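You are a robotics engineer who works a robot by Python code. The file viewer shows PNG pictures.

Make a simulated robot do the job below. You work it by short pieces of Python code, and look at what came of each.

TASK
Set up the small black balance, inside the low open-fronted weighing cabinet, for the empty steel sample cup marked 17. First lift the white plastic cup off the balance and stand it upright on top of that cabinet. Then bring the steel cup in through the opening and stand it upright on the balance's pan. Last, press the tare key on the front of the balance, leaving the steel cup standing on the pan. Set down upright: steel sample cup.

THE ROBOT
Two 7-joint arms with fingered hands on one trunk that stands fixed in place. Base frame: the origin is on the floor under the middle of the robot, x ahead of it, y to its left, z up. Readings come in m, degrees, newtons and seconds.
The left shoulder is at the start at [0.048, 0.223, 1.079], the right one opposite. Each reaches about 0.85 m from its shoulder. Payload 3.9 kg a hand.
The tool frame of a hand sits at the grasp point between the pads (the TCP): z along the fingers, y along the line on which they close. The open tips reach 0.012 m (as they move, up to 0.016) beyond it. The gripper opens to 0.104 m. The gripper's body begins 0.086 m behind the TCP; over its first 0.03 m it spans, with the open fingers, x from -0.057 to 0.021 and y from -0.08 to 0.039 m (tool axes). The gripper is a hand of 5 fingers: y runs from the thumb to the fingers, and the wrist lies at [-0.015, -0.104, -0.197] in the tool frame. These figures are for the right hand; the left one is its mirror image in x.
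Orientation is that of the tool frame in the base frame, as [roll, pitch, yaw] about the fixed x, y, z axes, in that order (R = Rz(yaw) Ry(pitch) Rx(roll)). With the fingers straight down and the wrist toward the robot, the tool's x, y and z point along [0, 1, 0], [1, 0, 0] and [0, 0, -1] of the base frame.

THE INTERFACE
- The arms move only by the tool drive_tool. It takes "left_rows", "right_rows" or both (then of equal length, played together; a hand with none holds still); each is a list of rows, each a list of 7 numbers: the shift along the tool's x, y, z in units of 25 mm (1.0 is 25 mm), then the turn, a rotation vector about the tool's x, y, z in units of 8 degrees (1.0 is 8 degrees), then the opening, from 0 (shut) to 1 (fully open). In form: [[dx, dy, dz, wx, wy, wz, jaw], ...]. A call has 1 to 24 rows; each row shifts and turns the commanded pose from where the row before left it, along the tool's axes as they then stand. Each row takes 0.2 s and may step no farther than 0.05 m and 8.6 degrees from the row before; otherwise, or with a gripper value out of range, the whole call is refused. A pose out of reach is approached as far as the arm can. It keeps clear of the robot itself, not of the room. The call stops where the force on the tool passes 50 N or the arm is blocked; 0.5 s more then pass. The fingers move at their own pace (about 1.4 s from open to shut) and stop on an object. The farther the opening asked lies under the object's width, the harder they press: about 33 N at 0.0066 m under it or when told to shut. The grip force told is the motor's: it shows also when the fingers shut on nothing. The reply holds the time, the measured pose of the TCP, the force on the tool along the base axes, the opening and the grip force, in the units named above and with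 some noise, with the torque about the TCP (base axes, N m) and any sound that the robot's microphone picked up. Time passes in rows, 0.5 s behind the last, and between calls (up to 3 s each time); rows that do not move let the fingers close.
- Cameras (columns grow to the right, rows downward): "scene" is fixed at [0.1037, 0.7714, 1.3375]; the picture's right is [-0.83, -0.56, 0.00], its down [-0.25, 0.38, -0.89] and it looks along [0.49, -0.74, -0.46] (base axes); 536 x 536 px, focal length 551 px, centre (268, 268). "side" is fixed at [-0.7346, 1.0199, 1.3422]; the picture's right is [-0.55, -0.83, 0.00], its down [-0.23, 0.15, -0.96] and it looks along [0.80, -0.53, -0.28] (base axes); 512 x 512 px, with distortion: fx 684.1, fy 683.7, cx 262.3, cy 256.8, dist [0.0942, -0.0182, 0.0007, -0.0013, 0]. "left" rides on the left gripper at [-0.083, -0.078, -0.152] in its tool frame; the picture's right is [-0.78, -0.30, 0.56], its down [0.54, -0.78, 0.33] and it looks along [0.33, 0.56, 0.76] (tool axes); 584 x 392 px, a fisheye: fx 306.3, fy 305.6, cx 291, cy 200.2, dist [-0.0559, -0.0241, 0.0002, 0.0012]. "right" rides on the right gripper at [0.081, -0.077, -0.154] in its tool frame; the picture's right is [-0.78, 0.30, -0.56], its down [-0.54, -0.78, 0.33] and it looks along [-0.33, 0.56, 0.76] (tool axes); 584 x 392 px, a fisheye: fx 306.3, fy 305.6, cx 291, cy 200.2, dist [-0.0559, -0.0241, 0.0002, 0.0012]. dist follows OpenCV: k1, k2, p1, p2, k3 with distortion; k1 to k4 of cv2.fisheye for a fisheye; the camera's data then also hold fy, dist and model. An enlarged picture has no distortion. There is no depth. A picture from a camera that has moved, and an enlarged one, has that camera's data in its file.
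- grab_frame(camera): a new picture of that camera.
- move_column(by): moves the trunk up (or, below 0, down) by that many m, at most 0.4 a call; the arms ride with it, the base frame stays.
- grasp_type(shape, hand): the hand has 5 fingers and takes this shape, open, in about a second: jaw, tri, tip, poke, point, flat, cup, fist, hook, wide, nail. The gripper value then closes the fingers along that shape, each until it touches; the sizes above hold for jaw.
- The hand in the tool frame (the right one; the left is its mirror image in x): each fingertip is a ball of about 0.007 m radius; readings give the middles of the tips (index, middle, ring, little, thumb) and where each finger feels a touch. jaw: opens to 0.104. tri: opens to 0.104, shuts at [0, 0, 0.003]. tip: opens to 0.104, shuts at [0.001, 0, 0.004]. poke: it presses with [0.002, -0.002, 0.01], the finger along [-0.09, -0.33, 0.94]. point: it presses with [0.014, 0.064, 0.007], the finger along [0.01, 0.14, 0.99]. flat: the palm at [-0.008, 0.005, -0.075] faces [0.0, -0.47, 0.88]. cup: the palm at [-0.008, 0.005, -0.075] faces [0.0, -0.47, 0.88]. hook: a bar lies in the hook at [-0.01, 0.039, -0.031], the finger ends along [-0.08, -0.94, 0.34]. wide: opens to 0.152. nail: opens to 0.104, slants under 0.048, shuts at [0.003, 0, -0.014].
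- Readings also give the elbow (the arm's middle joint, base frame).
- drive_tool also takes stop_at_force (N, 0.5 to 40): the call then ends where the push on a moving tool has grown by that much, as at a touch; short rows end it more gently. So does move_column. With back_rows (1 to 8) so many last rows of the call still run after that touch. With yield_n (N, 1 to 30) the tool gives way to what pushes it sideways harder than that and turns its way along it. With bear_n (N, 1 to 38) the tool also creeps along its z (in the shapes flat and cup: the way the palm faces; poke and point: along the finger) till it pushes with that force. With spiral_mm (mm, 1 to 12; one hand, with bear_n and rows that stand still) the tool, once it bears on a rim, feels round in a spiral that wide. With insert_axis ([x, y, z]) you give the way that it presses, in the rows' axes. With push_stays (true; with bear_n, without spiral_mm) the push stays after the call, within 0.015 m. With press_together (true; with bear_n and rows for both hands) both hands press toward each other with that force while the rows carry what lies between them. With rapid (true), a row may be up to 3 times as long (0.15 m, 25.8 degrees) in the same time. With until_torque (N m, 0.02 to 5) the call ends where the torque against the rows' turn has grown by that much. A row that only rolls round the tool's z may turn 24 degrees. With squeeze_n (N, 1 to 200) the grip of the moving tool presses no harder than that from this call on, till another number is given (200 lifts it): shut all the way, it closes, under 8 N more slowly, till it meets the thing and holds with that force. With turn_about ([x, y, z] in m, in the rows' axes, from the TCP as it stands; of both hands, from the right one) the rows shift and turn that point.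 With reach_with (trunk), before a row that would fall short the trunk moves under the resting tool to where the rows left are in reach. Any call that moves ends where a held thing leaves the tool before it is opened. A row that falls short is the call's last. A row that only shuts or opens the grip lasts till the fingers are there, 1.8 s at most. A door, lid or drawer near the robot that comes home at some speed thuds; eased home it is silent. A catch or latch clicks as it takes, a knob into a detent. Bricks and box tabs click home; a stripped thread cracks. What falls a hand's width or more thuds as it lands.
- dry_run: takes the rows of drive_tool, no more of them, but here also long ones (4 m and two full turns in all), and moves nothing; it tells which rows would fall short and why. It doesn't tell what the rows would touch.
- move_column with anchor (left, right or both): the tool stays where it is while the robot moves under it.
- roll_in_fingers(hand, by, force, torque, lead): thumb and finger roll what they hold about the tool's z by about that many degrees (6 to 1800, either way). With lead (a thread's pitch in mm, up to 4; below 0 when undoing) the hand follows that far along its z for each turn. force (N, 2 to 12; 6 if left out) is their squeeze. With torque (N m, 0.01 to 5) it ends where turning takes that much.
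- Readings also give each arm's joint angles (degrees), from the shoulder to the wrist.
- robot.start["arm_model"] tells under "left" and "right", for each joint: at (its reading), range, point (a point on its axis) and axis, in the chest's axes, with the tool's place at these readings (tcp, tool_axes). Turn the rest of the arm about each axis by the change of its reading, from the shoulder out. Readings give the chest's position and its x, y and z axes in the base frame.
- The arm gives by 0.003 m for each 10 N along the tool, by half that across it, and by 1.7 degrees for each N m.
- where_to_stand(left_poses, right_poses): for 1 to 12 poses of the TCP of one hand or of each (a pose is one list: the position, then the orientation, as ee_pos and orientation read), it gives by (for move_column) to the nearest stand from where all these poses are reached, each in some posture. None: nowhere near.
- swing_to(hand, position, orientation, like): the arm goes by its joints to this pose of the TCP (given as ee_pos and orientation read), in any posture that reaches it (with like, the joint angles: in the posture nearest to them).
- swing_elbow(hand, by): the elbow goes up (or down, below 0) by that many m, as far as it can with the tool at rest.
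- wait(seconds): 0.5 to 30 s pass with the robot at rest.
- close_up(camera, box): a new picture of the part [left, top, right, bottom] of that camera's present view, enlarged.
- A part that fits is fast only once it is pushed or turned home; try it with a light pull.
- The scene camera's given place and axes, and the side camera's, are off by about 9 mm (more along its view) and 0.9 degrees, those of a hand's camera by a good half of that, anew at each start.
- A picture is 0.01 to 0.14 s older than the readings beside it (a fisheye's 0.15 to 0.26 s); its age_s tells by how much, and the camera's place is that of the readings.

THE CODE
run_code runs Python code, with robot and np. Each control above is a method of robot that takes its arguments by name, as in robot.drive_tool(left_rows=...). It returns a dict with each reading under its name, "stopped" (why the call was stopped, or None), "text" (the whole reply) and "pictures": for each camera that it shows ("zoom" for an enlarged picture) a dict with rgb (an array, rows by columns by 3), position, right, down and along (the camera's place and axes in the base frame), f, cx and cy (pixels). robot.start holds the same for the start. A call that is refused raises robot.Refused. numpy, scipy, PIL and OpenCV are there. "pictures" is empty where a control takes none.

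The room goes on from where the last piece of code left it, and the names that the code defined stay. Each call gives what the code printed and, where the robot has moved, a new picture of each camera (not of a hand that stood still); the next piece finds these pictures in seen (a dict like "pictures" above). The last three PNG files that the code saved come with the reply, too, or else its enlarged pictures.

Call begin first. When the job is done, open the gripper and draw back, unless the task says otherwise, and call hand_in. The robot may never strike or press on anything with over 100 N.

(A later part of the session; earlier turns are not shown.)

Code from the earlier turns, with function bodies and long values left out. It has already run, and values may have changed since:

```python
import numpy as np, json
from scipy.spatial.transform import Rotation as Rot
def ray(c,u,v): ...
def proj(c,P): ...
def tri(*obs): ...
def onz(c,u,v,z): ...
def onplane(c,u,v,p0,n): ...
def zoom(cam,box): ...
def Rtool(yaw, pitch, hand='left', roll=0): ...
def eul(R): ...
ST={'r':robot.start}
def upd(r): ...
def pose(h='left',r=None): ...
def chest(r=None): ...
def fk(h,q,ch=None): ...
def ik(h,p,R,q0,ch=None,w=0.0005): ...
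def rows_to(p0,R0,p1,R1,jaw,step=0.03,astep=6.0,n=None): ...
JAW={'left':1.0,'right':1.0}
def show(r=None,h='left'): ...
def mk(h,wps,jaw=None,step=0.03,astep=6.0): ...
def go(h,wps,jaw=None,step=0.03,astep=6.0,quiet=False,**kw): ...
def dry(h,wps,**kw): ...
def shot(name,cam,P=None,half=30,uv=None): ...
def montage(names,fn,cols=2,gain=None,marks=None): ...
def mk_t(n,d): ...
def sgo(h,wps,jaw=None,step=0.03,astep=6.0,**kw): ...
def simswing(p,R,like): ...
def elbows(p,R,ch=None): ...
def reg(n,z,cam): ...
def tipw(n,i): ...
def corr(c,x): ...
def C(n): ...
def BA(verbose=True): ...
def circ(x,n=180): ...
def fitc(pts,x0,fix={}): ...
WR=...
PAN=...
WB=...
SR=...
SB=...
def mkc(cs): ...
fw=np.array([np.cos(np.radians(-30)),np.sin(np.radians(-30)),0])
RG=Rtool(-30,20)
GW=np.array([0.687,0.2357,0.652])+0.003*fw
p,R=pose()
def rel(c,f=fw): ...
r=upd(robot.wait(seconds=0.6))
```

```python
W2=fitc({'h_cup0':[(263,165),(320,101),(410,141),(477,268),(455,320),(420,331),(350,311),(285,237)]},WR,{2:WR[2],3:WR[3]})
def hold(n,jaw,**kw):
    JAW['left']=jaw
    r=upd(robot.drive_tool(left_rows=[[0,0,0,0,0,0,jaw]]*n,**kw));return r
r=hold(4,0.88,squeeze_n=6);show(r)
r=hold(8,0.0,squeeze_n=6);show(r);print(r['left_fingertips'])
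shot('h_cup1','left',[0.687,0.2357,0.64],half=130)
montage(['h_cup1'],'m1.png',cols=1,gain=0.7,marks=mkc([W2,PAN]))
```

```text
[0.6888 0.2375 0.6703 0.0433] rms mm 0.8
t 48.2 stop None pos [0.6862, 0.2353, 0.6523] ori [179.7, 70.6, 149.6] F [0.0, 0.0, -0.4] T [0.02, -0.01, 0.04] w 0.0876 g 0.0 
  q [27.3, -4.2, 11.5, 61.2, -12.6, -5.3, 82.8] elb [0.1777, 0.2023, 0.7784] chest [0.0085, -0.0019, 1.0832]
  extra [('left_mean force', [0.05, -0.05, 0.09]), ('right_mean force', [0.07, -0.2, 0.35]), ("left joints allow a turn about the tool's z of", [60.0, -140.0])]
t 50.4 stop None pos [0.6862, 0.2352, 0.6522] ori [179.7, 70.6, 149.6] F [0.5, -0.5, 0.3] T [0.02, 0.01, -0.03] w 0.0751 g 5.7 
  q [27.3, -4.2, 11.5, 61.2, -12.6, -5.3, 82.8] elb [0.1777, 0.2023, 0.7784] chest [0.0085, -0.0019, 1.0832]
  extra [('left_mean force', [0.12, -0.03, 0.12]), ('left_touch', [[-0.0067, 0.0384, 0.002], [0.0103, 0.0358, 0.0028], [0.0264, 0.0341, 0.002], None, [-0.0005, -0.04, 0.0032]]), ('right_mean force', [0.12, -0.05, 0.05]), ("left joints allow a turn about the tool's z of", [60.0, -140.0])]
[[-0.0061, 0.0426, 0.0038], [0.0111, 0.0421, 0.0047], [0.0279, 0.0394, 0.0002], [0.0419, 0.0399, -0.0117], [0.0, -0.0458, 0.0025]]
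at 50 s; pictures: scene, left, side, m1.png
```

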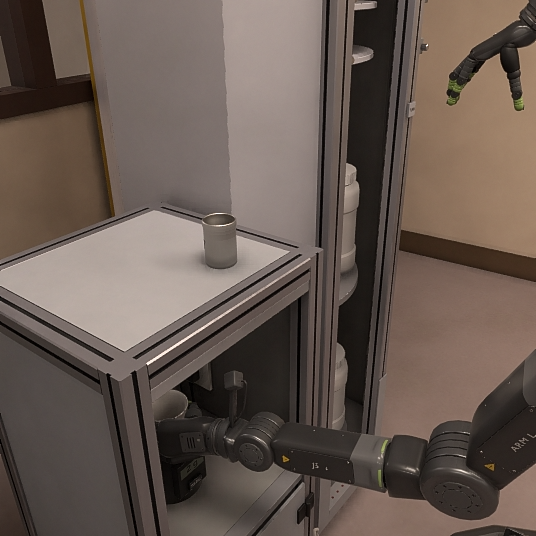

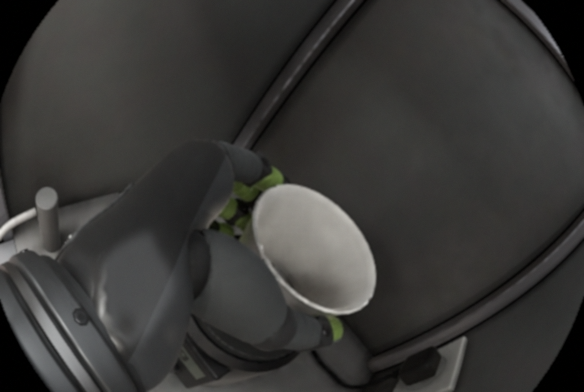

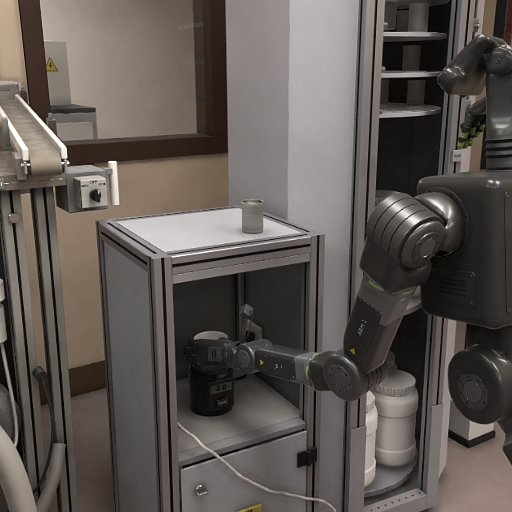

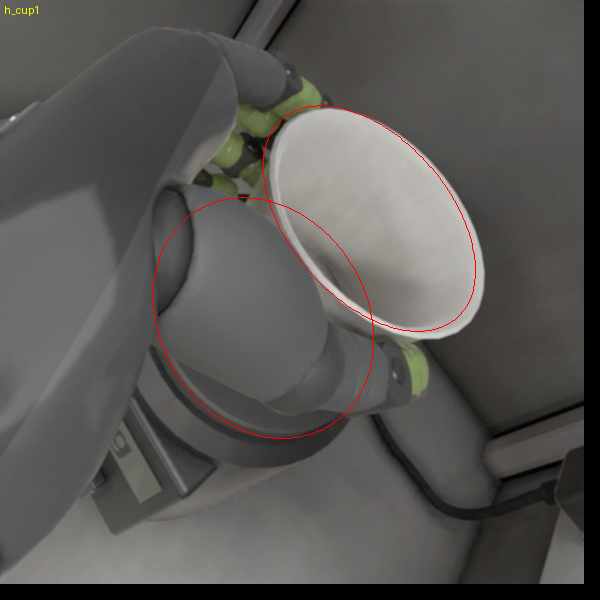

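```python
PG,RGm=pose()
r=go('left',[(PG+[0,0,0.025],None)],step=0.005)
r=upd(robot.wait(seconds=0.8));show(r)
shot('i_cup','left',[0.687,0.2357,0.665],half=130)
shot('i_sc','scene',[0.687,0.2357,0.63],half=60)
shot('i_sd','side',[0.687,0.2357,0.61],half=50)
montage(['i_cup','i_sc','i_sd'],'m1.png',gain=0.7)
```

```text
t 52.0 stop None pos [0.685, 0.2353, 0.6756] ori [179.7, 70.6, 149.6] F [0.5, 0.0, 0.0] T [0.03, 0.03, -0.01] w 0.0751 g 6.1 
  q [25.6, -1.0, 5.2, 67.5, -23.1, -11.4, 99.1] elb [0.1684, 0.2199, 0.7707] chest [0.0084, -0.0019, 1.0833]
  extra [('left_touch', [[-0.0068, 0.0381, 0.0028], [0.0102, 0.0373, 0.0022], [0.0262, 0.0346, 0.0024], None, [-0.0005, -0.0398, 0.003]]), ("left joints allow a turn about the tool's z of", [70.0, -150.0])]
t 52.8 stop None pos [0.685, 0.2351, 0.6753] ori [179.7, 70.6, 149.6] F [0.1, -0.2, 0.6] T [0.01, 0.01, 0.01] w 0.0751 g 5.9 
  q [25.6, -1.1, 5.2, 67.4, -23.1, -11.4, 99.1] elb [0.1684, 0.2199, 0.7707] chest [0.0085, -0.0018, 1.0833]
  extra [('left_mean force', [0.26, 0.14, -0.28]), ('left_touch', [[-0.0065, 0.038, 0.0029], [0.0101, 0.0358, 0.0029], [0.0256, 0.0332, 0.0019], None, [-0.001, -0.0401, 0.0039]]), ('right_mean force', [0.06, 0.01, -0.05])]
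at 53 s; pictures: scene, left, side, m1.png
```

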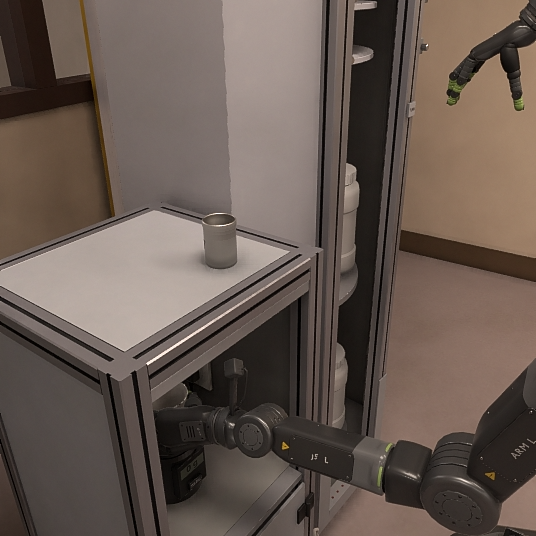

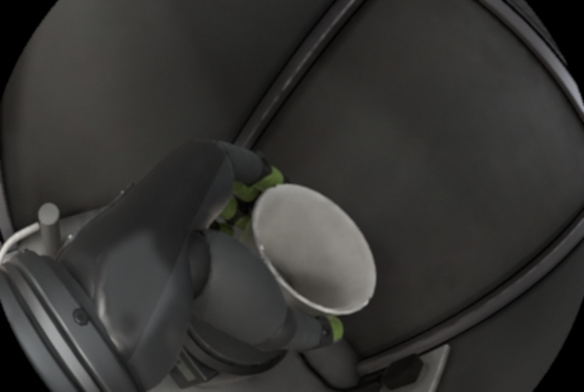

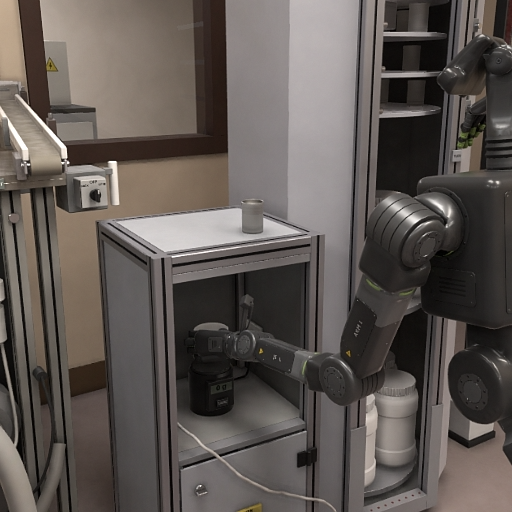

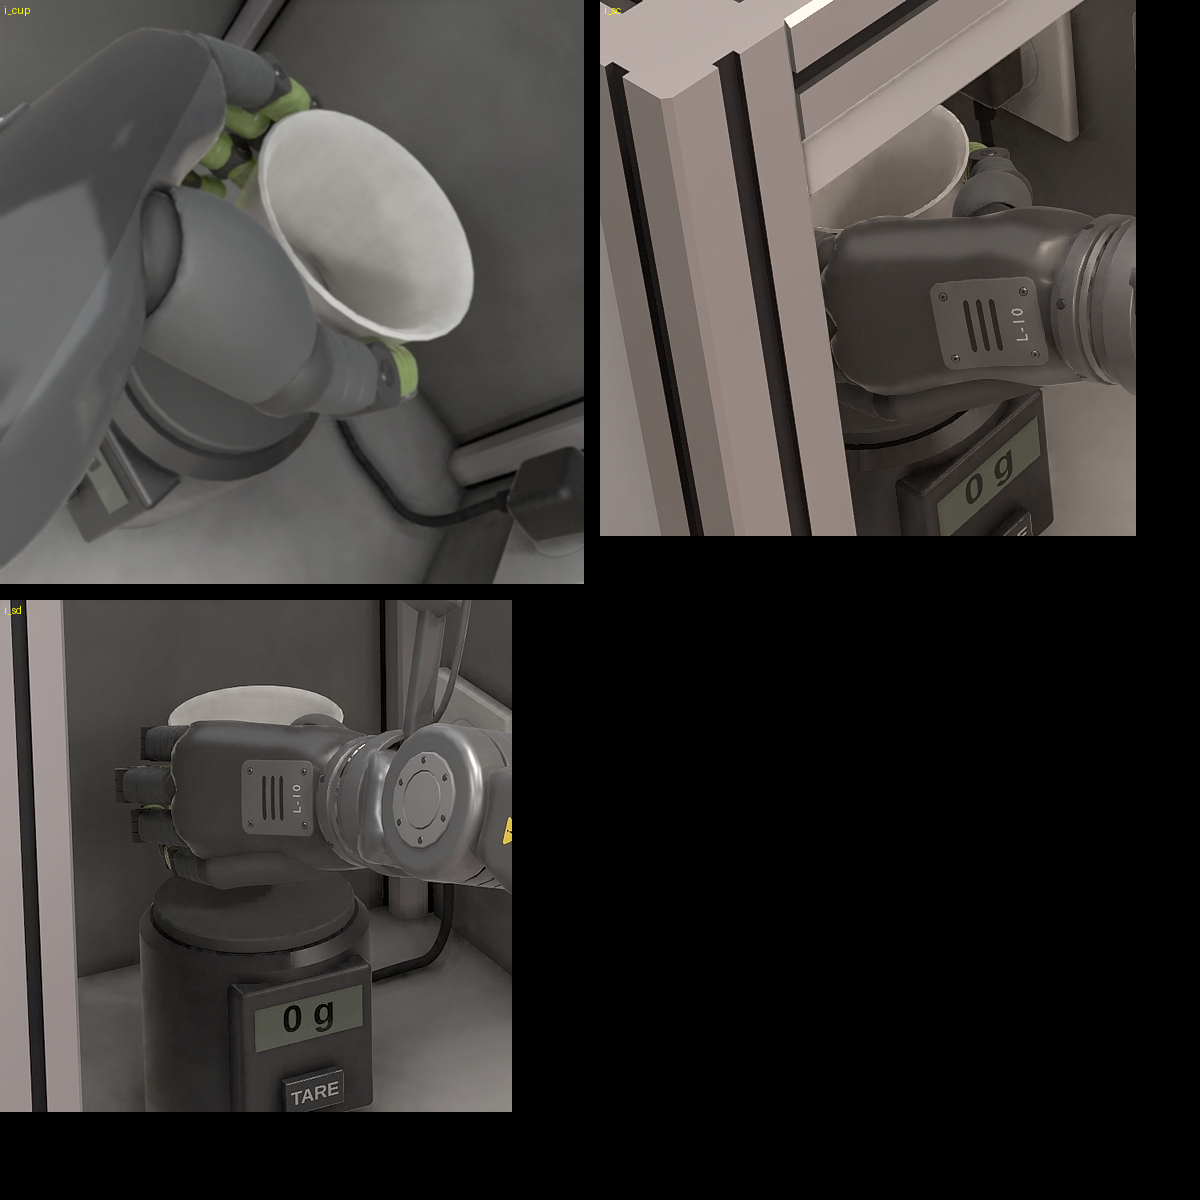

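```python
def Ry(dyaw,R=None): return Rot.from_euler('z',dyaw,degrees=True).as_matrix()@(RGm if R is None else R)
r=sgo('left',[([0.60,0.25,0.682],Ry(-3)),([0.38,0.31,0.72],Ry(-15))],step=0.018,astep=3)
dry('left',[([0.37,0.38,0.90],Ry(-22)),([0.38,0.39,1.06],Ry(-25))])
```

```text
t 56.9 stop None pos [0.38, 0.3098, 0.7244] ori [179.8, 70.6, 134.7] F [0.2, 0.6, -0.6] T [0.03, 0.02, 0.0] w 0.0741 g 6.5 
  q [-33.5, 32.5, 8.9, 117.8, 2.9, -2.9, 106.4] elb [-0.117, 0.4011, 0.8574] chest [0.0065, -0.0003, 1.0824]
  extra [('left_touch', [[-0.0069, 0.0372, 0.0029], [0.0089, 0.0357, 0.0028], [0.0261, 0.0342, 0.0024], None, [-0.001, -0.0404, 0.0031]]), ("left joints allow a turn about the tool's z of", [360.0, -190.0])]
every row is in reach
left fingertips at the last pose, as now bent (base frame): [[0.421, 0.409, 1.063], [0.417, 0.413, 1.047], [0.409, 0.419, 1.032], [0.401, 0.433, 1.023], [0.346, 0.361, 1.057]]
at 57 s; pictures: scene, left, side
```

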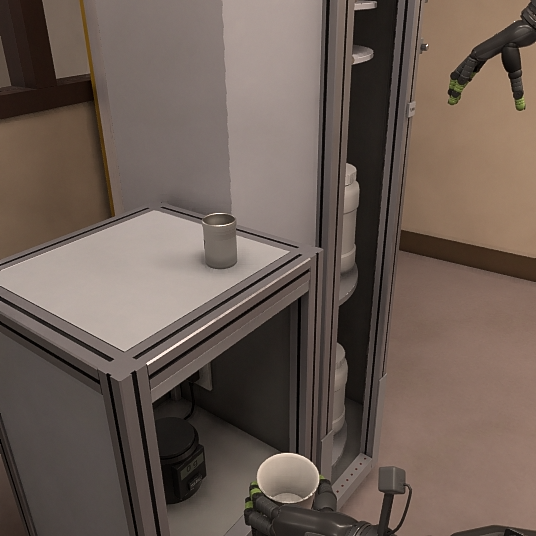

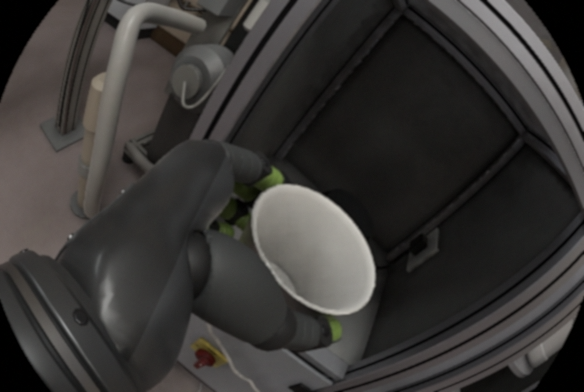

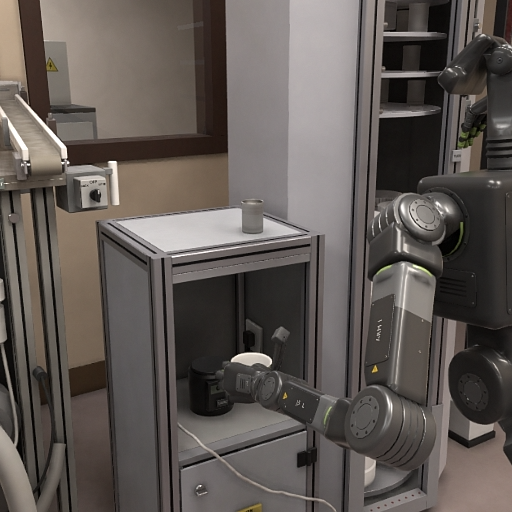

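```python
r=sgo('left',[([0.37,0.38,0.90],Ry(-22)),([0.38,0.39,1.06],Ry(-25))],step=0.02,astep=3)
dry('left',[([0.52,0.37,1.05],Ry(-20)),([0.66,0.32,1.04],Ry(-12)),([0.66,0.32,1.01],Ry(-12))])
```

```text
t 63.2 stop None pos [0.3833, 0.3899, 1.0595] ori [179.2, 70.3, 124.3] F [0.0, 0.3, 0.0] T [-0.01, -0.02, -0.01] w 0.0741 g 6.3 
  q [-35.0, 54.9, 72.2, 130.7, 94.4, -49.5, 69.0] elb [-0.063, 0.4988, 0.9467] chest [0.0085, -0.0015, 1.0827]
  extra [('left_touch', [[-0.0067, 0.039, 0.003], [0.0096, 0.0367, 0.0029], [0.026, 0.0339, 0.0018], None, [-0.001, -0.0398, 0.0028]]), ("left joints allow a turn about the tool's z of", [220.0, -130.0])]
every row is in reach
left fingertips at the last pose, as now bent (base frame): [[0.692, 0.346, 1.013], [0.687, 0.349, 0.997], [0.678, 0.353, 0.982], [0.667, 0.364, 0.973], [0.63, 0.282, 1.008]]
at 63 s; pictures: scene, left, side
```

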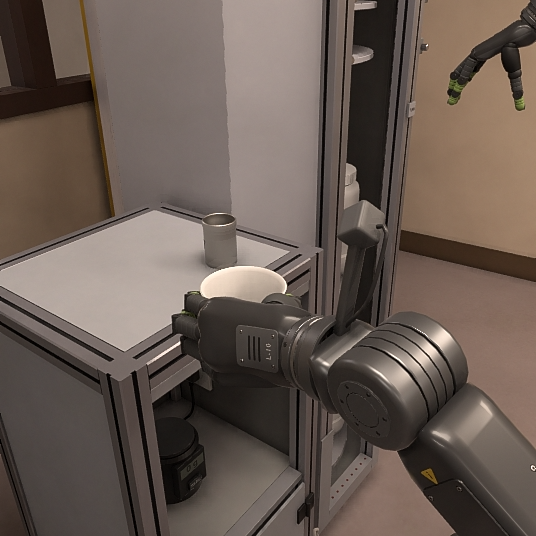

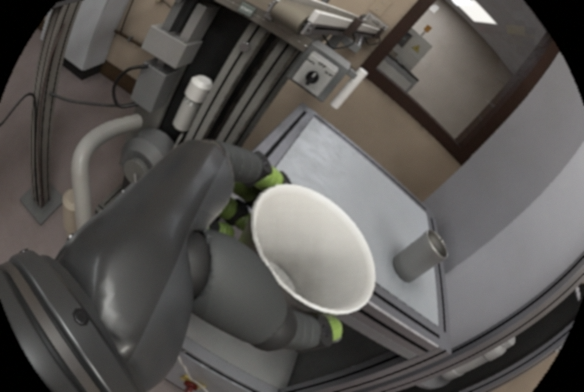

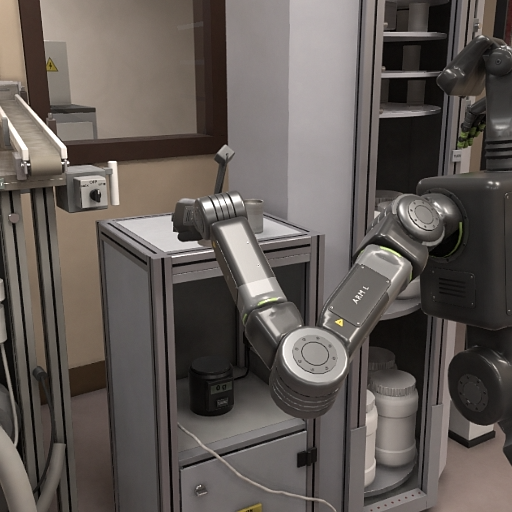

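```python
r=sgo('left',[([0.52,0.37,1.055],Ry(-20)),([0.65,0.325,1.035],Ry(-12))],step=0.018,astep=3)
r=upd(robot.wait(seconds=0.8));show(r)
p,R=pose()
shot('j_cup','left',p+[0,0,-0.01],half=130)
shot('j_sc','scene',p+[0,0,-0.02],half=70)
shot('j_sd','side',p+[0,0,-0.02],half=50)
def held(x): # circle carried with the tool
    P=circ(x);return (P-PG)@RGm@R.T+p
def mkh(n,d):
    for x in ([0.689,0.2345,0.6703,0.0433],[0.689,0.2345,0.6022,0.0321]): d.line([tuple(q) for q in proj(C(n),held(x))],fill=(255,0,0))
montage(['j_cup','j_sc','j_sd'],'m1.png',gain=0.9,marks=mkh)
```

```text
t 67.7 stop None pos [0.6499, 0.3226, 1.0335] ori [-179.9, 70.8, 137.8] F [0.8, 0.1, 0.2] T [0.0, -0.01, -0.01] w 0.0714 g 5.4 
  q [-53.9, 112.7, 54.7, 104.3, 20.5, -28.8, 162.8] elb [0.1779, 0.5208, 1.1396] chest [0.0091, 0.0012, 1.0852]
  extra [('left_touch', [[-0.0071, 0.0378, 0.0035], [0.0098, 0.0364, 0.0027], [0.0261, 0.0347, 0.0023], None, [-0.0008, -0.0399, 0.0032]]), ("left joints allow a turn about the tool's z of", [20.0, -150.0])]
t 68.5 stop None pos [0.6495, 0.3226, 1.0333] ori [-179.9, 70.8, 137.8] F [-0.2, 0.2, -1.0] T [-0.01, 0.01, 0.05] w 0.0715 g 5.7 
  q [-53.9, 112.7, 54.7, 104.4, 20.5, -28.9, 162.8] elb [0.1751, 0.5165, 1.1369] chest [0.0091, 0.0012, 1.0852]
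  extra [('left_mean force', [0.05, -0.14, -0.42]), ('left_touch', [[-0.0077, 0.0394, 0.0034], [0.0097, 0.036, 0.0027], [0.0255, 0.0341, 0.0023], None, [-0.0004, -0.04, 0.003]]), ('right_mean force', [0.06, -0.17, 0.17])]
at 69 s; pictures: scene, left, side, m1.png
```

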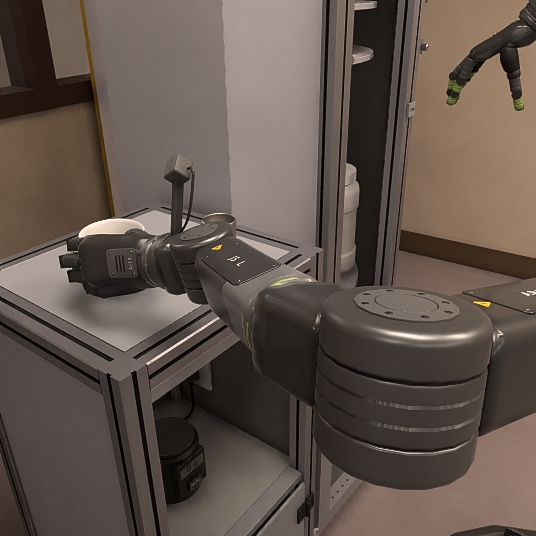

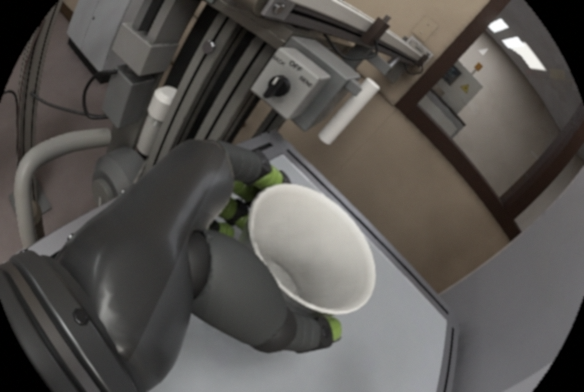

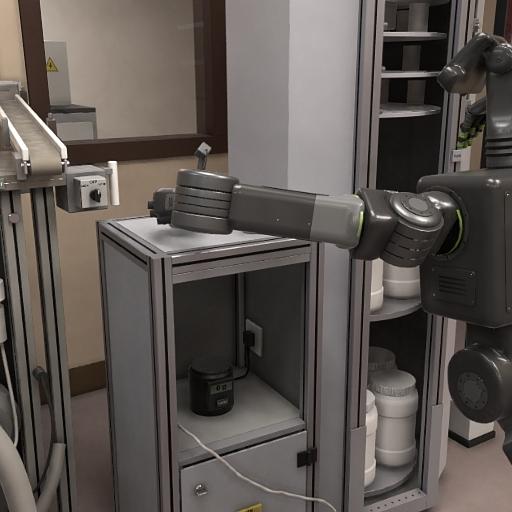

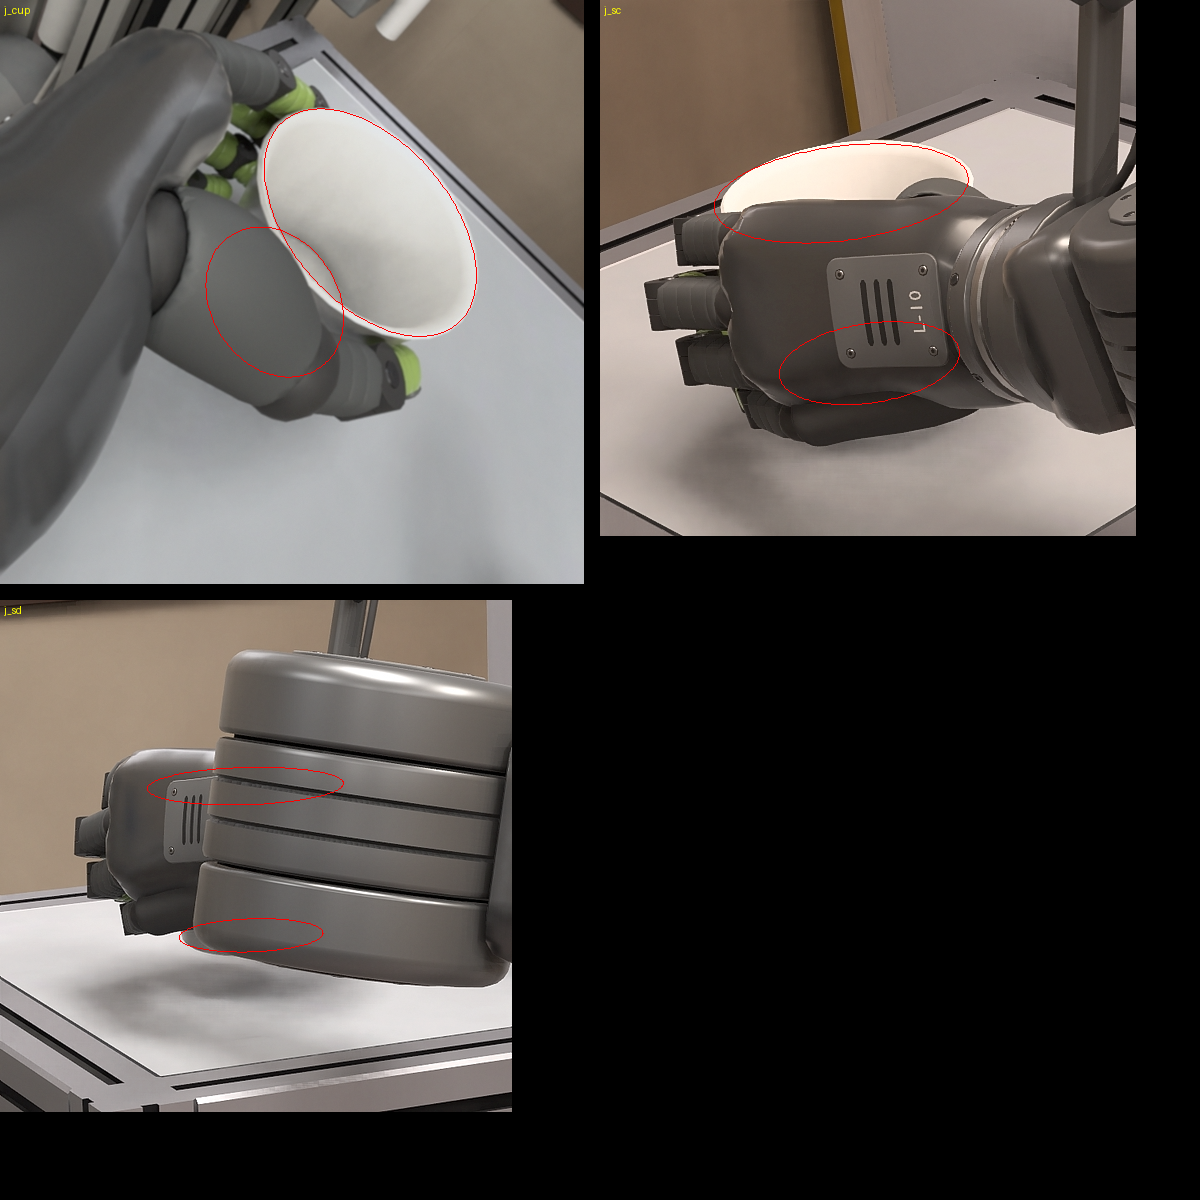

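```python
p,R=pose()
r=go('left',[([p[0],p[1],1.018],Ry(-12))],step=0.005,quiet=True)
r=go('left',[([p[0],p[1],1.006],Ry(-12))],step=0.001,stop_at_force=2)
r=upd(robot.wait(seconds=0.8));show(r)
p,R=pose()
shot('j_cup','left',p+[0,0,-0.01],half=130)
shot('j_sd','side',p+[0,0,-0.02],half=50)
montage(['j_cup','j_sd'],'m1.png',gain=0.9,marks=mkh)
```

```text
t 72.6 stop stopped in row 12 (left hand): the force on the tool changed by as much as was asked; the commanded pose now lies on the row's line, as far along as the tool got pos [0.6486, 0.3222, 1.0093] ori [179.9, 70.6, 137.6] F [-0.1, -1.0, 0.5] T [0.02, 0.03, 0.05] w 0.071 g 5.6 
  q [-58.9, 112.4, 56.7, 104.5, 14.1, -29.1, 167.3] elb [0.1801, 0.5201, 1.1262] chest [0.0088, 0.001, 1.0852]
  extra [('left_touch', [[-0.007, 0.0381, 0.0032], [0.0099, 0.0363, 0.0029], [0.0258, 0.0341, 0.0018], None, [-0.0017, -0.0404, 0.0034]]), ("left joints allow a turn about the tool's z of", [10.0, -140.0]), ('stopped in row 12 (left hand)', "the force on the tool changed by as much as was asked; the commanded pose now lies on the row's line, as far along as the tool got")]
t 73.4 stop None pos [0.6461, 0.3213, 1.0099] ori [179.9, 70.6, 137.6] F [0.9, 0.0, -0.2] T [0.03, -0.01, -0.03] w 0.071 g 5.8 
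  q [-58.8, 112.2, 56.6, 104.7, 14.2, -29.1, 167.2] elb [0.1793, 0.5202, 1.1268] chest [0.009, 0.0011, 1.0852]
  extra [('left_mean force', [0.09, 0.12, 0.72]), ('left_touch', [[-0.008, 0.0389, 0.0027], [0.0098, 0.0358, 0.0029], [0.0258, 0.034, 0.0025], None, [-0.0007, -0.0394, 0.0038]]), ('right_mean force', [-0.17, 0.41, 0.09])]
at 73 s; pictures: scene, left, side, m1.png
```

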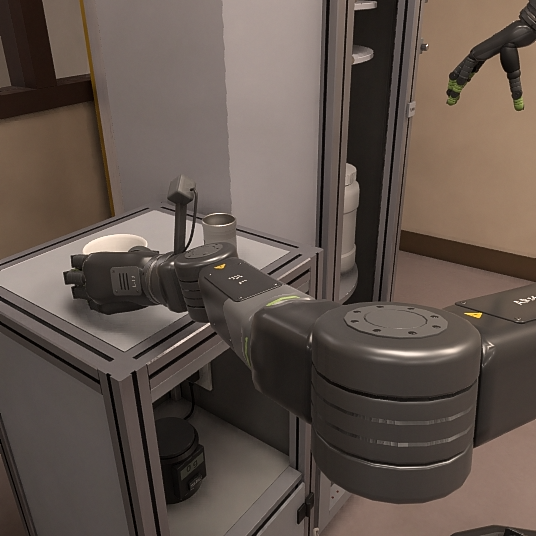

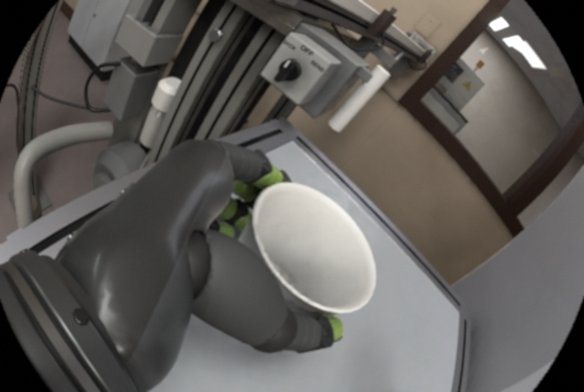

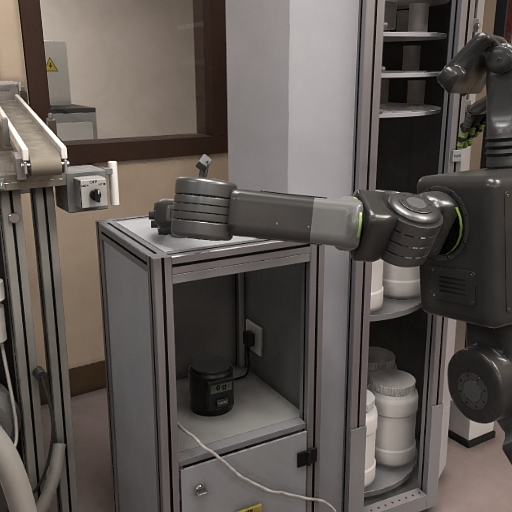

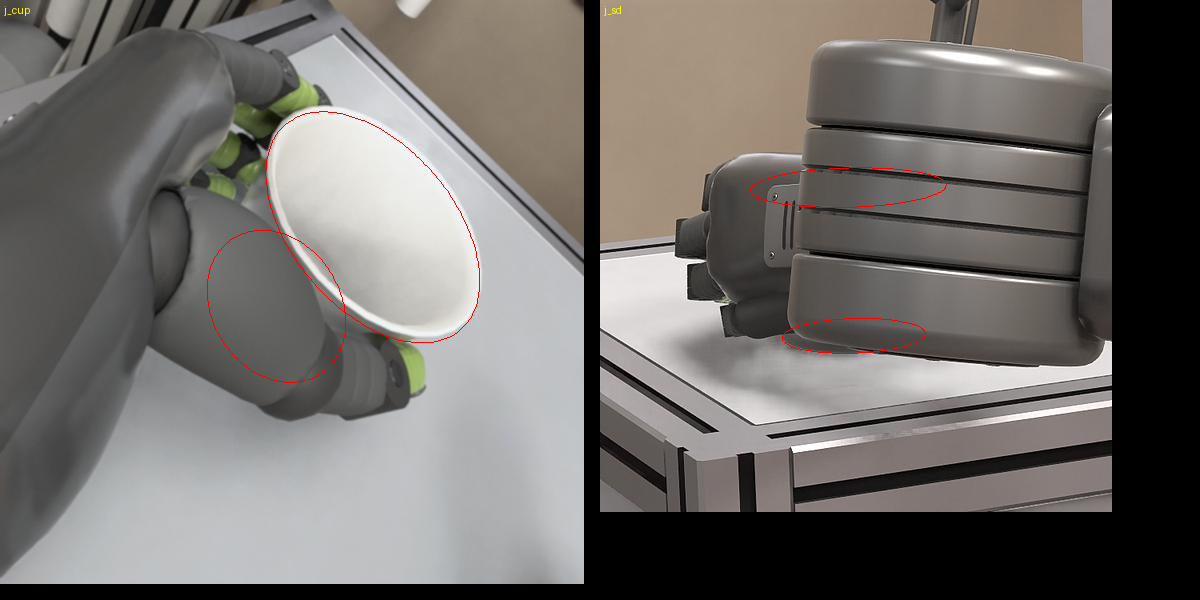

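```python
JAW['left']=1.0
r=upd(robot.drive_tool(left_rows=[[0,0,0,0,0,0,j] for j in (0.72,0.76,0.80,0.85,0.9,0.95,1,1,1)]));show(r)
p,R=pose();PW=p.copy()
f2=np.array([R[0,2],R[1,2],0]);f2/=np.linalg.norm(f2)
r=sgo('left',[(p-0.02*f2+[0,0,0.003],None),(p-0.12*f2+[0,0,0.025],None)],step=0.008)
r=upd(robot.wait(seconds=0.8));show(r)
```

```text
t 76.6 stop None pos [0.6461, 0.3215, 1.0098] ori [-179.8, 70.6, 137.9] F [-0.2, 0.0, 0.3] T [-0.02, -0.03, 0.01] w 0.102 g 0.0 
  q [-58.8, 112.2, 56.6, 104.7, 14.2, -29.1, 167.3] elb [0.1793, 0.5202, 1.1268] chest [0.0091, 0.0012, 1.0852]
  extra [('left_mean force', [0.04, -0.03, 0.21]), ('right_mean force', [-0.17, 0.0, -0.05]), ("left joints allow a turn about the tool's z of", [10.0, -140.0])]
t 81.1 stop None pos [0.5594, 0.4037, 1.0336] ori [-179.8, 70.6, 137.9] F [0.8, 0.9, 0.3] T [-0.02, -0.02, 0.01] w 0.102 g 0.0 
  q [-40.1, 88.5, 49.1, 113.6, 43.3, -25.3, 126.8] elb [0.0625, 0.5527, 1.0752] chest [0.0072, 0.0016, 1.0851]
  extra [("left joints allow a turn about the tool's z of", [10.0, -150.0])]
t 81.9 stop None pos [0.5594, 0.4041, 1.034] ori [-179.8, 70.7, 137.9] F [-0.2, -0.4, -0.4] T [0.01, -0.01, 0.02] w 0.102 g 0.1 
  q [-40.0, 88.4, 49.1, 113.6, 43.4, -25.3, 126.7] elb [0.0608, 0.5497, 1.0733] chest [0.0072, 0.0016, 1.0851]
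  extra [('left_mean force', [0.2, -0.07, -0.04]), ('right_mean force', [-0.04, 0.06, -0.08])]
at 82 s; pictures: scene, left, side
```

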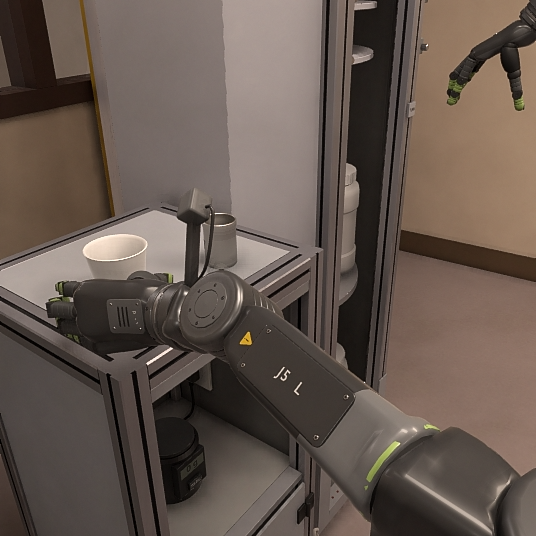

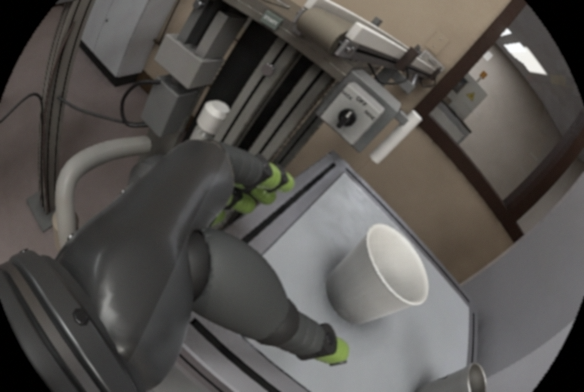

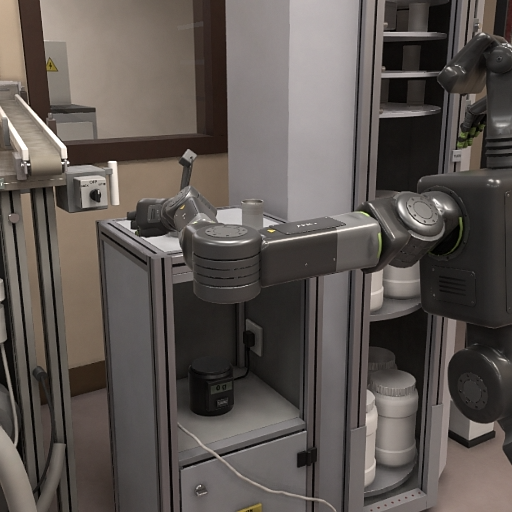

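```python
RS=Rtool(-38,20);fs=np.array([np.cos(np.radians(-38)),np.sin(np.radians(-38)),0])
GS=np.array([0.5835,0.1728,1.0115])+0.002*fs
r=sgo('left',[([0.48,0.39,1.045],Rtool(-45,20)),([0.48,0.28,1.035],Rtool(-45,20)),(GS-0.07*fs+[0,0,0.003],RS)],step=0.015,astep=3)
r=upd(robot.wait(seconds=0.8));show(r);rel([0.5835,0.1728,0.9595],fs)
shot('k_cup','left',[0.5835,0.1728,1.0],half=100)
shot('k_sc','scene',[0.62,0.25,1.0],half=100)
montage(['k_cup','k_sc'],'m1.png',marks=mkc([SR,SB]))
```

```text
t 86.5 stop None pos [0.5319, 0.2124, 1.0134] ori [179.7, 69.9, 141.9] F [1.2, 0.0, -0.1] T [-0.02, -0.04, 0.03] w 0.102 g 0.0 
  q [-59.3, 113.9, 62.4, 137.0, 14.2, -67.6, 173.1] elb [0.1875, 0.5173, 1.1246] chest [0.0094, 0.0002, 1.0793]
  extra [("left joints allow a turn about the tool's z of", [90.0, 0.0])]
t 87.3 stop None pos [0.5318, 0.2126, 1.0133] ori [179.5, 69.9, 141.7] F [0.4, 0.8, 0.2] T [-0.01, -0.02, 0.01] w 0.102 g 0.1 
  q [-59.3, 113.9, 62.4, 137.0, 14.2, -67.4, 173.2] elb [0.1885, 0.5133, 1.1222] chest [0.0093, 0.0004, 1.0793]
  extra [('left_mean force', [-0.04, -0.22, -0.14]), ('right_mean force', [0.11, 0.01, -0.18])]
[[-0.0606, 0.0573, 0.0586], [-0.0652, 0.0583, 0.0415], [-0.0741, 0.0591, 0.0272], [-0.096, 0.0534, 0.0195], [-0.0624, -0.06, 0.0522]]
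at 87 s; pictures: scene, left, side, m1.png
```

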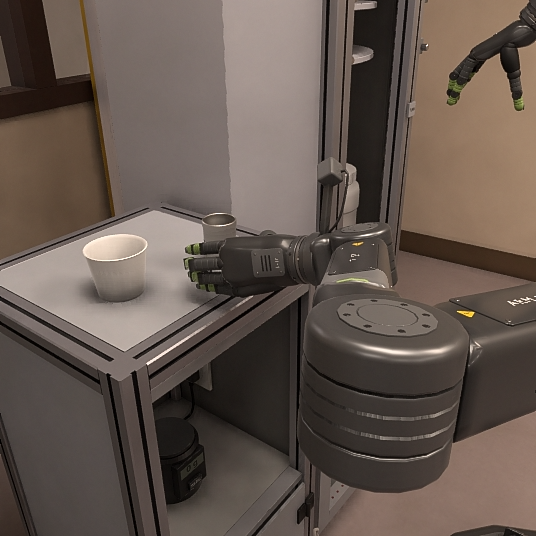

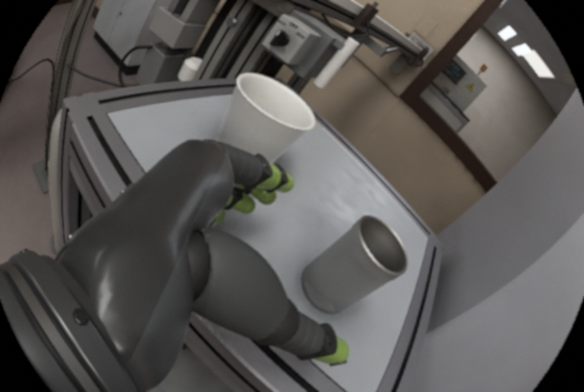

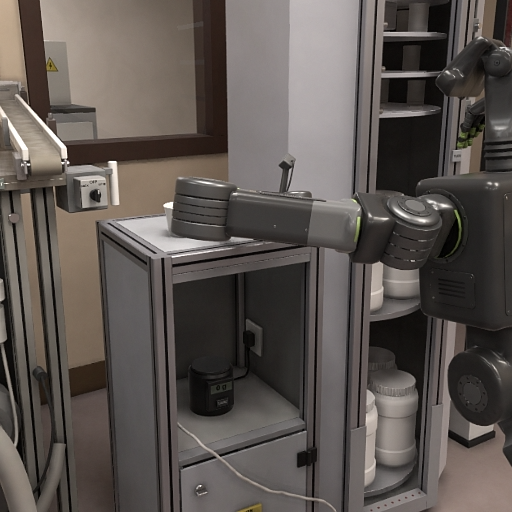

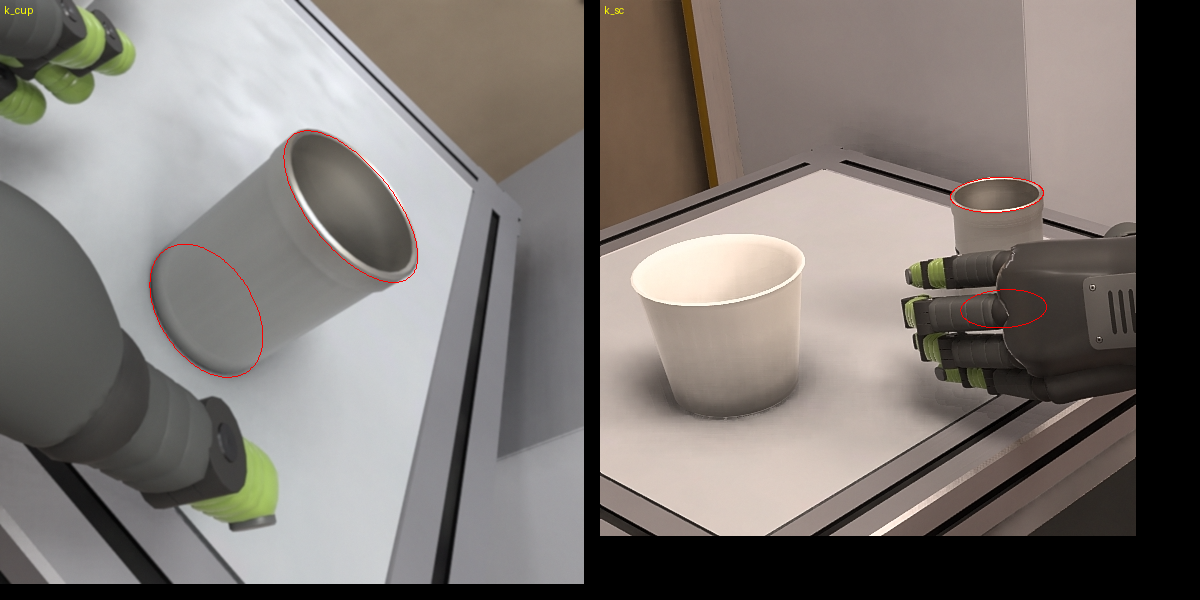

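```python
dry('left',[(GS,RS)])
W=[(GS,RS),(GS+[0,0,0.04],RS),([0.48,0.28,1.055],Rtool(-45,20)),([0.46,0.39,1.055],Rtool(-50,20)),([0.38,0.39,1.05],Rtool(-55,20)),([0.37,0.38,0.90],Rtool(-52,20)),([0.38,0.31,0.72],Rtool(-45,20)),([0.60,0.25,0.682],Rtool(-33,20)),([0.686,0.236,0.66],Rtool(-30,20))]
dry('left',W,step=0.08,astep=15)
```

```text
every row is in reach
left fingertips at the last pose, as now bent (base frame): [[0.624, 0.215, 1.016], [0.621, 0.218, 1.0], [0.614, 0.225, 0.985], [0.593, 0.233, 0.977], [0.55, 0.124, 1.011]]
every row is in reach
left fingertips at the last pose, as now bent (base frame): [[0.719, 0.284, 0.665], [0.715, 0.287, 0.649], [0.708, 0.293, 0.634], [0.686, 0.298, 0.626], [0.658, 0.184, 0.66]]
at 87 s; pictures: scene, side
```

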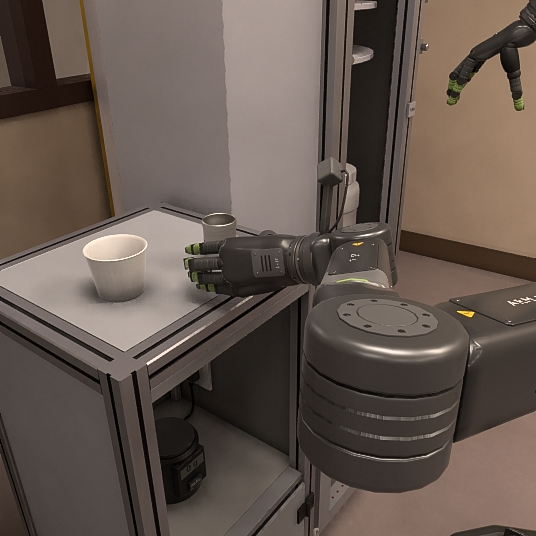

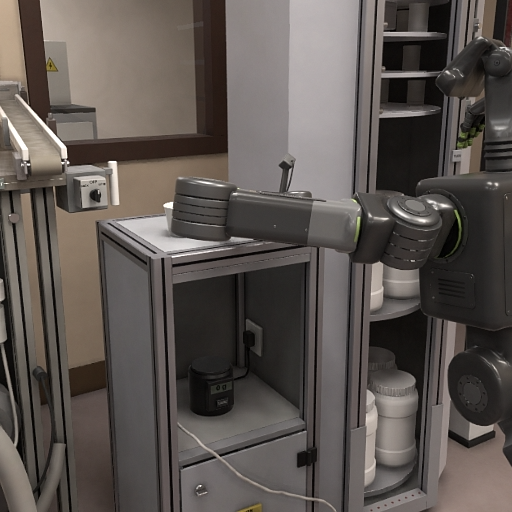

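```python
r=sgo('left',[(GS,RS)],jaw=0.9,step=0.006,astep=3,stop_at_force=3)
r=upd(robot.wait(seconds=0.8));show(r);rel([0.5835,0.1728,0.9595],fs)
shot('k_cup','left',[0.5835,0.1728,1.0],half=120)
montage(['k_cup'],'m1.png',cols=1,marks=mkc([SR,SB]))
```

```text
t 90.5 stop None pos [0.584, 0.1728, 1.014] ori [179.5, 69.5, 141.1] F [1.5, 0.9, -0.3] T [0.04, -0.02, -0.02] w 0.096 g 0.1 
  q [-67.1, 125.2, 70.2, 126.0, 16.1, -67.9, 172.6] elb [0.2465, 0.4822, 1.1301] chest [0.0079, -0.0013, 1.0833]
  extra [("left joints allow a turn about the tool's z of", [100.0, 0.0])]
t 91.3 stop None pos [0.5837, 0.1724, 1.0147] ori [179.5, 69.5, 141.1] F [0.3, 0.1, 0.0] T [0.0, 0.02, -0.02] w 0.096 g 0.0 
  q [-67.1, 125.4, 70.2, 125.9, 16.1, -67.8, 172.6] elb [0.2462, 0.4797, 1.1255] chest [0.0078, -0.0012, 1.0833]
  extra [('left_mean force', [-0.09, 0.09, -0.12]), ('right_mean force', [0.04, 0.16, -0.09])]
[[0.0067, 0.0525, 0.0594], [0.0009, 0.0544, 0.0442], [-0.0079, 0.0544, 0.0287], [-0.0301, 0.0529, 0.0216], [0.0033, -0.0536, 0.0543]]
at 91 s; pictures: scene, left, side, m1.png
```

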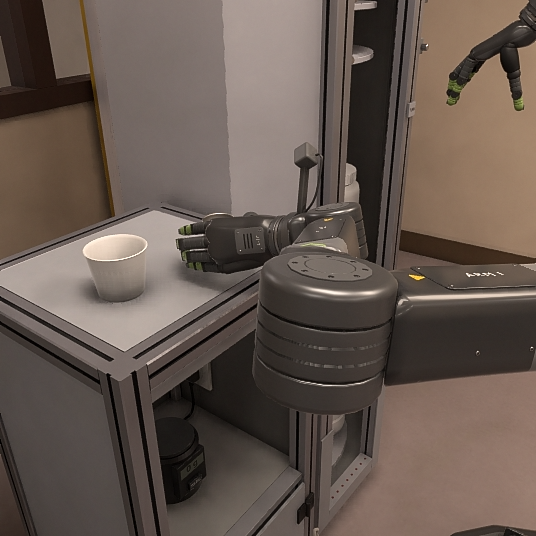

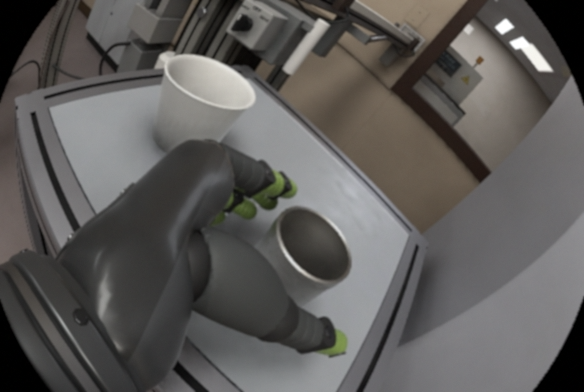

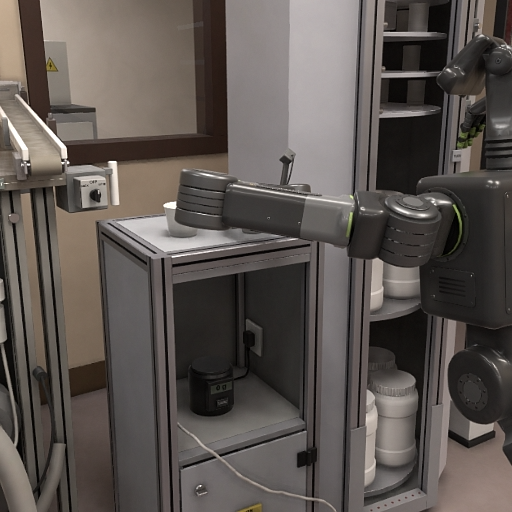

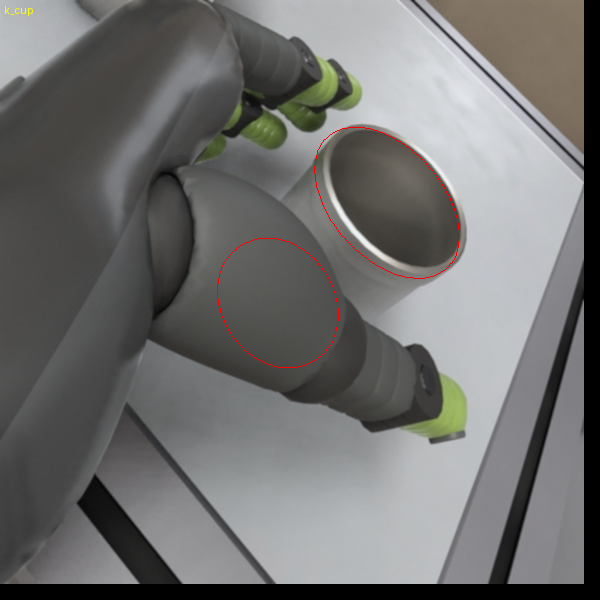

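```python
r=upd(robot.drive_tool(left_rows=[[0,0,0,0,0,0,j] for j in (0.8,0.7,0.62,0.58,0.58,0.58)],squeeze_n=6))
r=hold(6,0.0,squeeze_n=6);show(r)
r=hold(3,0.0,squeeze_n=10);show(r);print(r['left_fingertips'])
shot('l_cup0','left',[0.5835,0.1728,1.0],half=120)
PG,RGm=pose()
r=sgo('left',[(PG+[0,0,0.035],None)],step=0.005,quiet=True)
r=upd(robot.wait(seconds=1.0));show(r)
p,R=pose()
shot('l_cup','left',p+[0,0,-0.012],half=120)
shot('l_sc','scene',p+[0,0,-0.02],half=60)
shot('l_sd','side',p+[0,0,-0.02],half=50)
def mkh(n,d):
    for x in (SR,SB): d.line([tuple(q) for q in proj(C(n),held(x) if n!='l_cup0' else circ(x))],fill=(255,0,0))
montage(['l_cup0','l_cup','l_sc','l_sd'],'m1.png',marks=mkh)
```

```text
t 96.3 stop None pos [0.5837, 0.1723, 1.0147] ori [179.5, 69.5, 141.1] F [-0.3, -0.7, -0.3] T [0.01, -0.03, 0.01] w 0.0447 g 6.2 
  q [-67.1, 125.4, 70.2, 125.9, 16.1, -67.9, 172.6] elb [0.2462, 0.4797, 1.1255] chest [0.0078, -0.0013, 1.0833]
  extra [('left_mean force', [0.14, -0.03, 0.04]), ('left_touch', [[-0.0043, 0.0241, 0.0014], [0.0115, 0.025, 0.0041], [0.0281, 0.0234, 0.0008], None, [-0.0004, -0.026, 0.0029]]), ('right_mean force', [-0.12, 0.03, -0.1]), ("left joints allow a turn about the tool's z of", [100.0, 0.0])]
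t 97.2 stop None pos [0.5837, 0.1724, 1.0146] ori [179.5, 69.5, 141.1] F [0.3, 0.0, -0.3] T [0.02, 0.0, 0.02] w 0.0435 g 9.7 
  q [-67.1, 125.4, 70.2, 125.9, 16.1, -67.9, 172.6] elb [0.2462, 0.4797, 1.1255] chest [0.0079, -0.0013, 1.0833]
  extra [('left_mean force', [-0.11, -0.31, -0.03]), ('left_touch', [[-0.0049, 0.0252, 0.0021], [0.011, 0.0241, 0.0033], [0.027, 0.0225, 0.0008], None, [-0.0001, -0.0245, 0.0028]]), ('right_mean force', [-0.04, 0.21, -0.08]), ("left joints allow a turn about the tool's z of", [100.0, 0.0])]
[[-0.0054, 0.029, 0.0036], [0.0107, 0.0289, 0.0036], [0.0268, 0.0291, 0.0009], [0.043, 0.0247, -0.0135], [-0.0002, -0.0311, 0.0028]]
t 100.7 stop None pos [0.5832, 0.1724, 1.047] ori [179.7, 69.8, 141.8] F [0.5, 0.7, -2.3] T [-0.03, 0.03, 0.0] w 0.0427 g 9.7 
  q [-60.8, 125.4, 69.9, 126.2, 22.2, -68.1, 171.1] elb [0.2406, 0.4769, 1.1463] chest [0.0091, -0.001, 1.0821]
  extra [('left_mean force', [-0.04, 0.23, -1.77]), ('left_touch', [[-0.005, 0.0251, 0.0007], [0.011, 0.0239, 0.0041], [0.0271, 0.0232, 0.0008], None, [0.0002, -0.0254, 0.0029]]), ('right_mean force', [0.0, -0.01, -0.25])]
at 101 s; pictures: scene, left, side, m1.png
```

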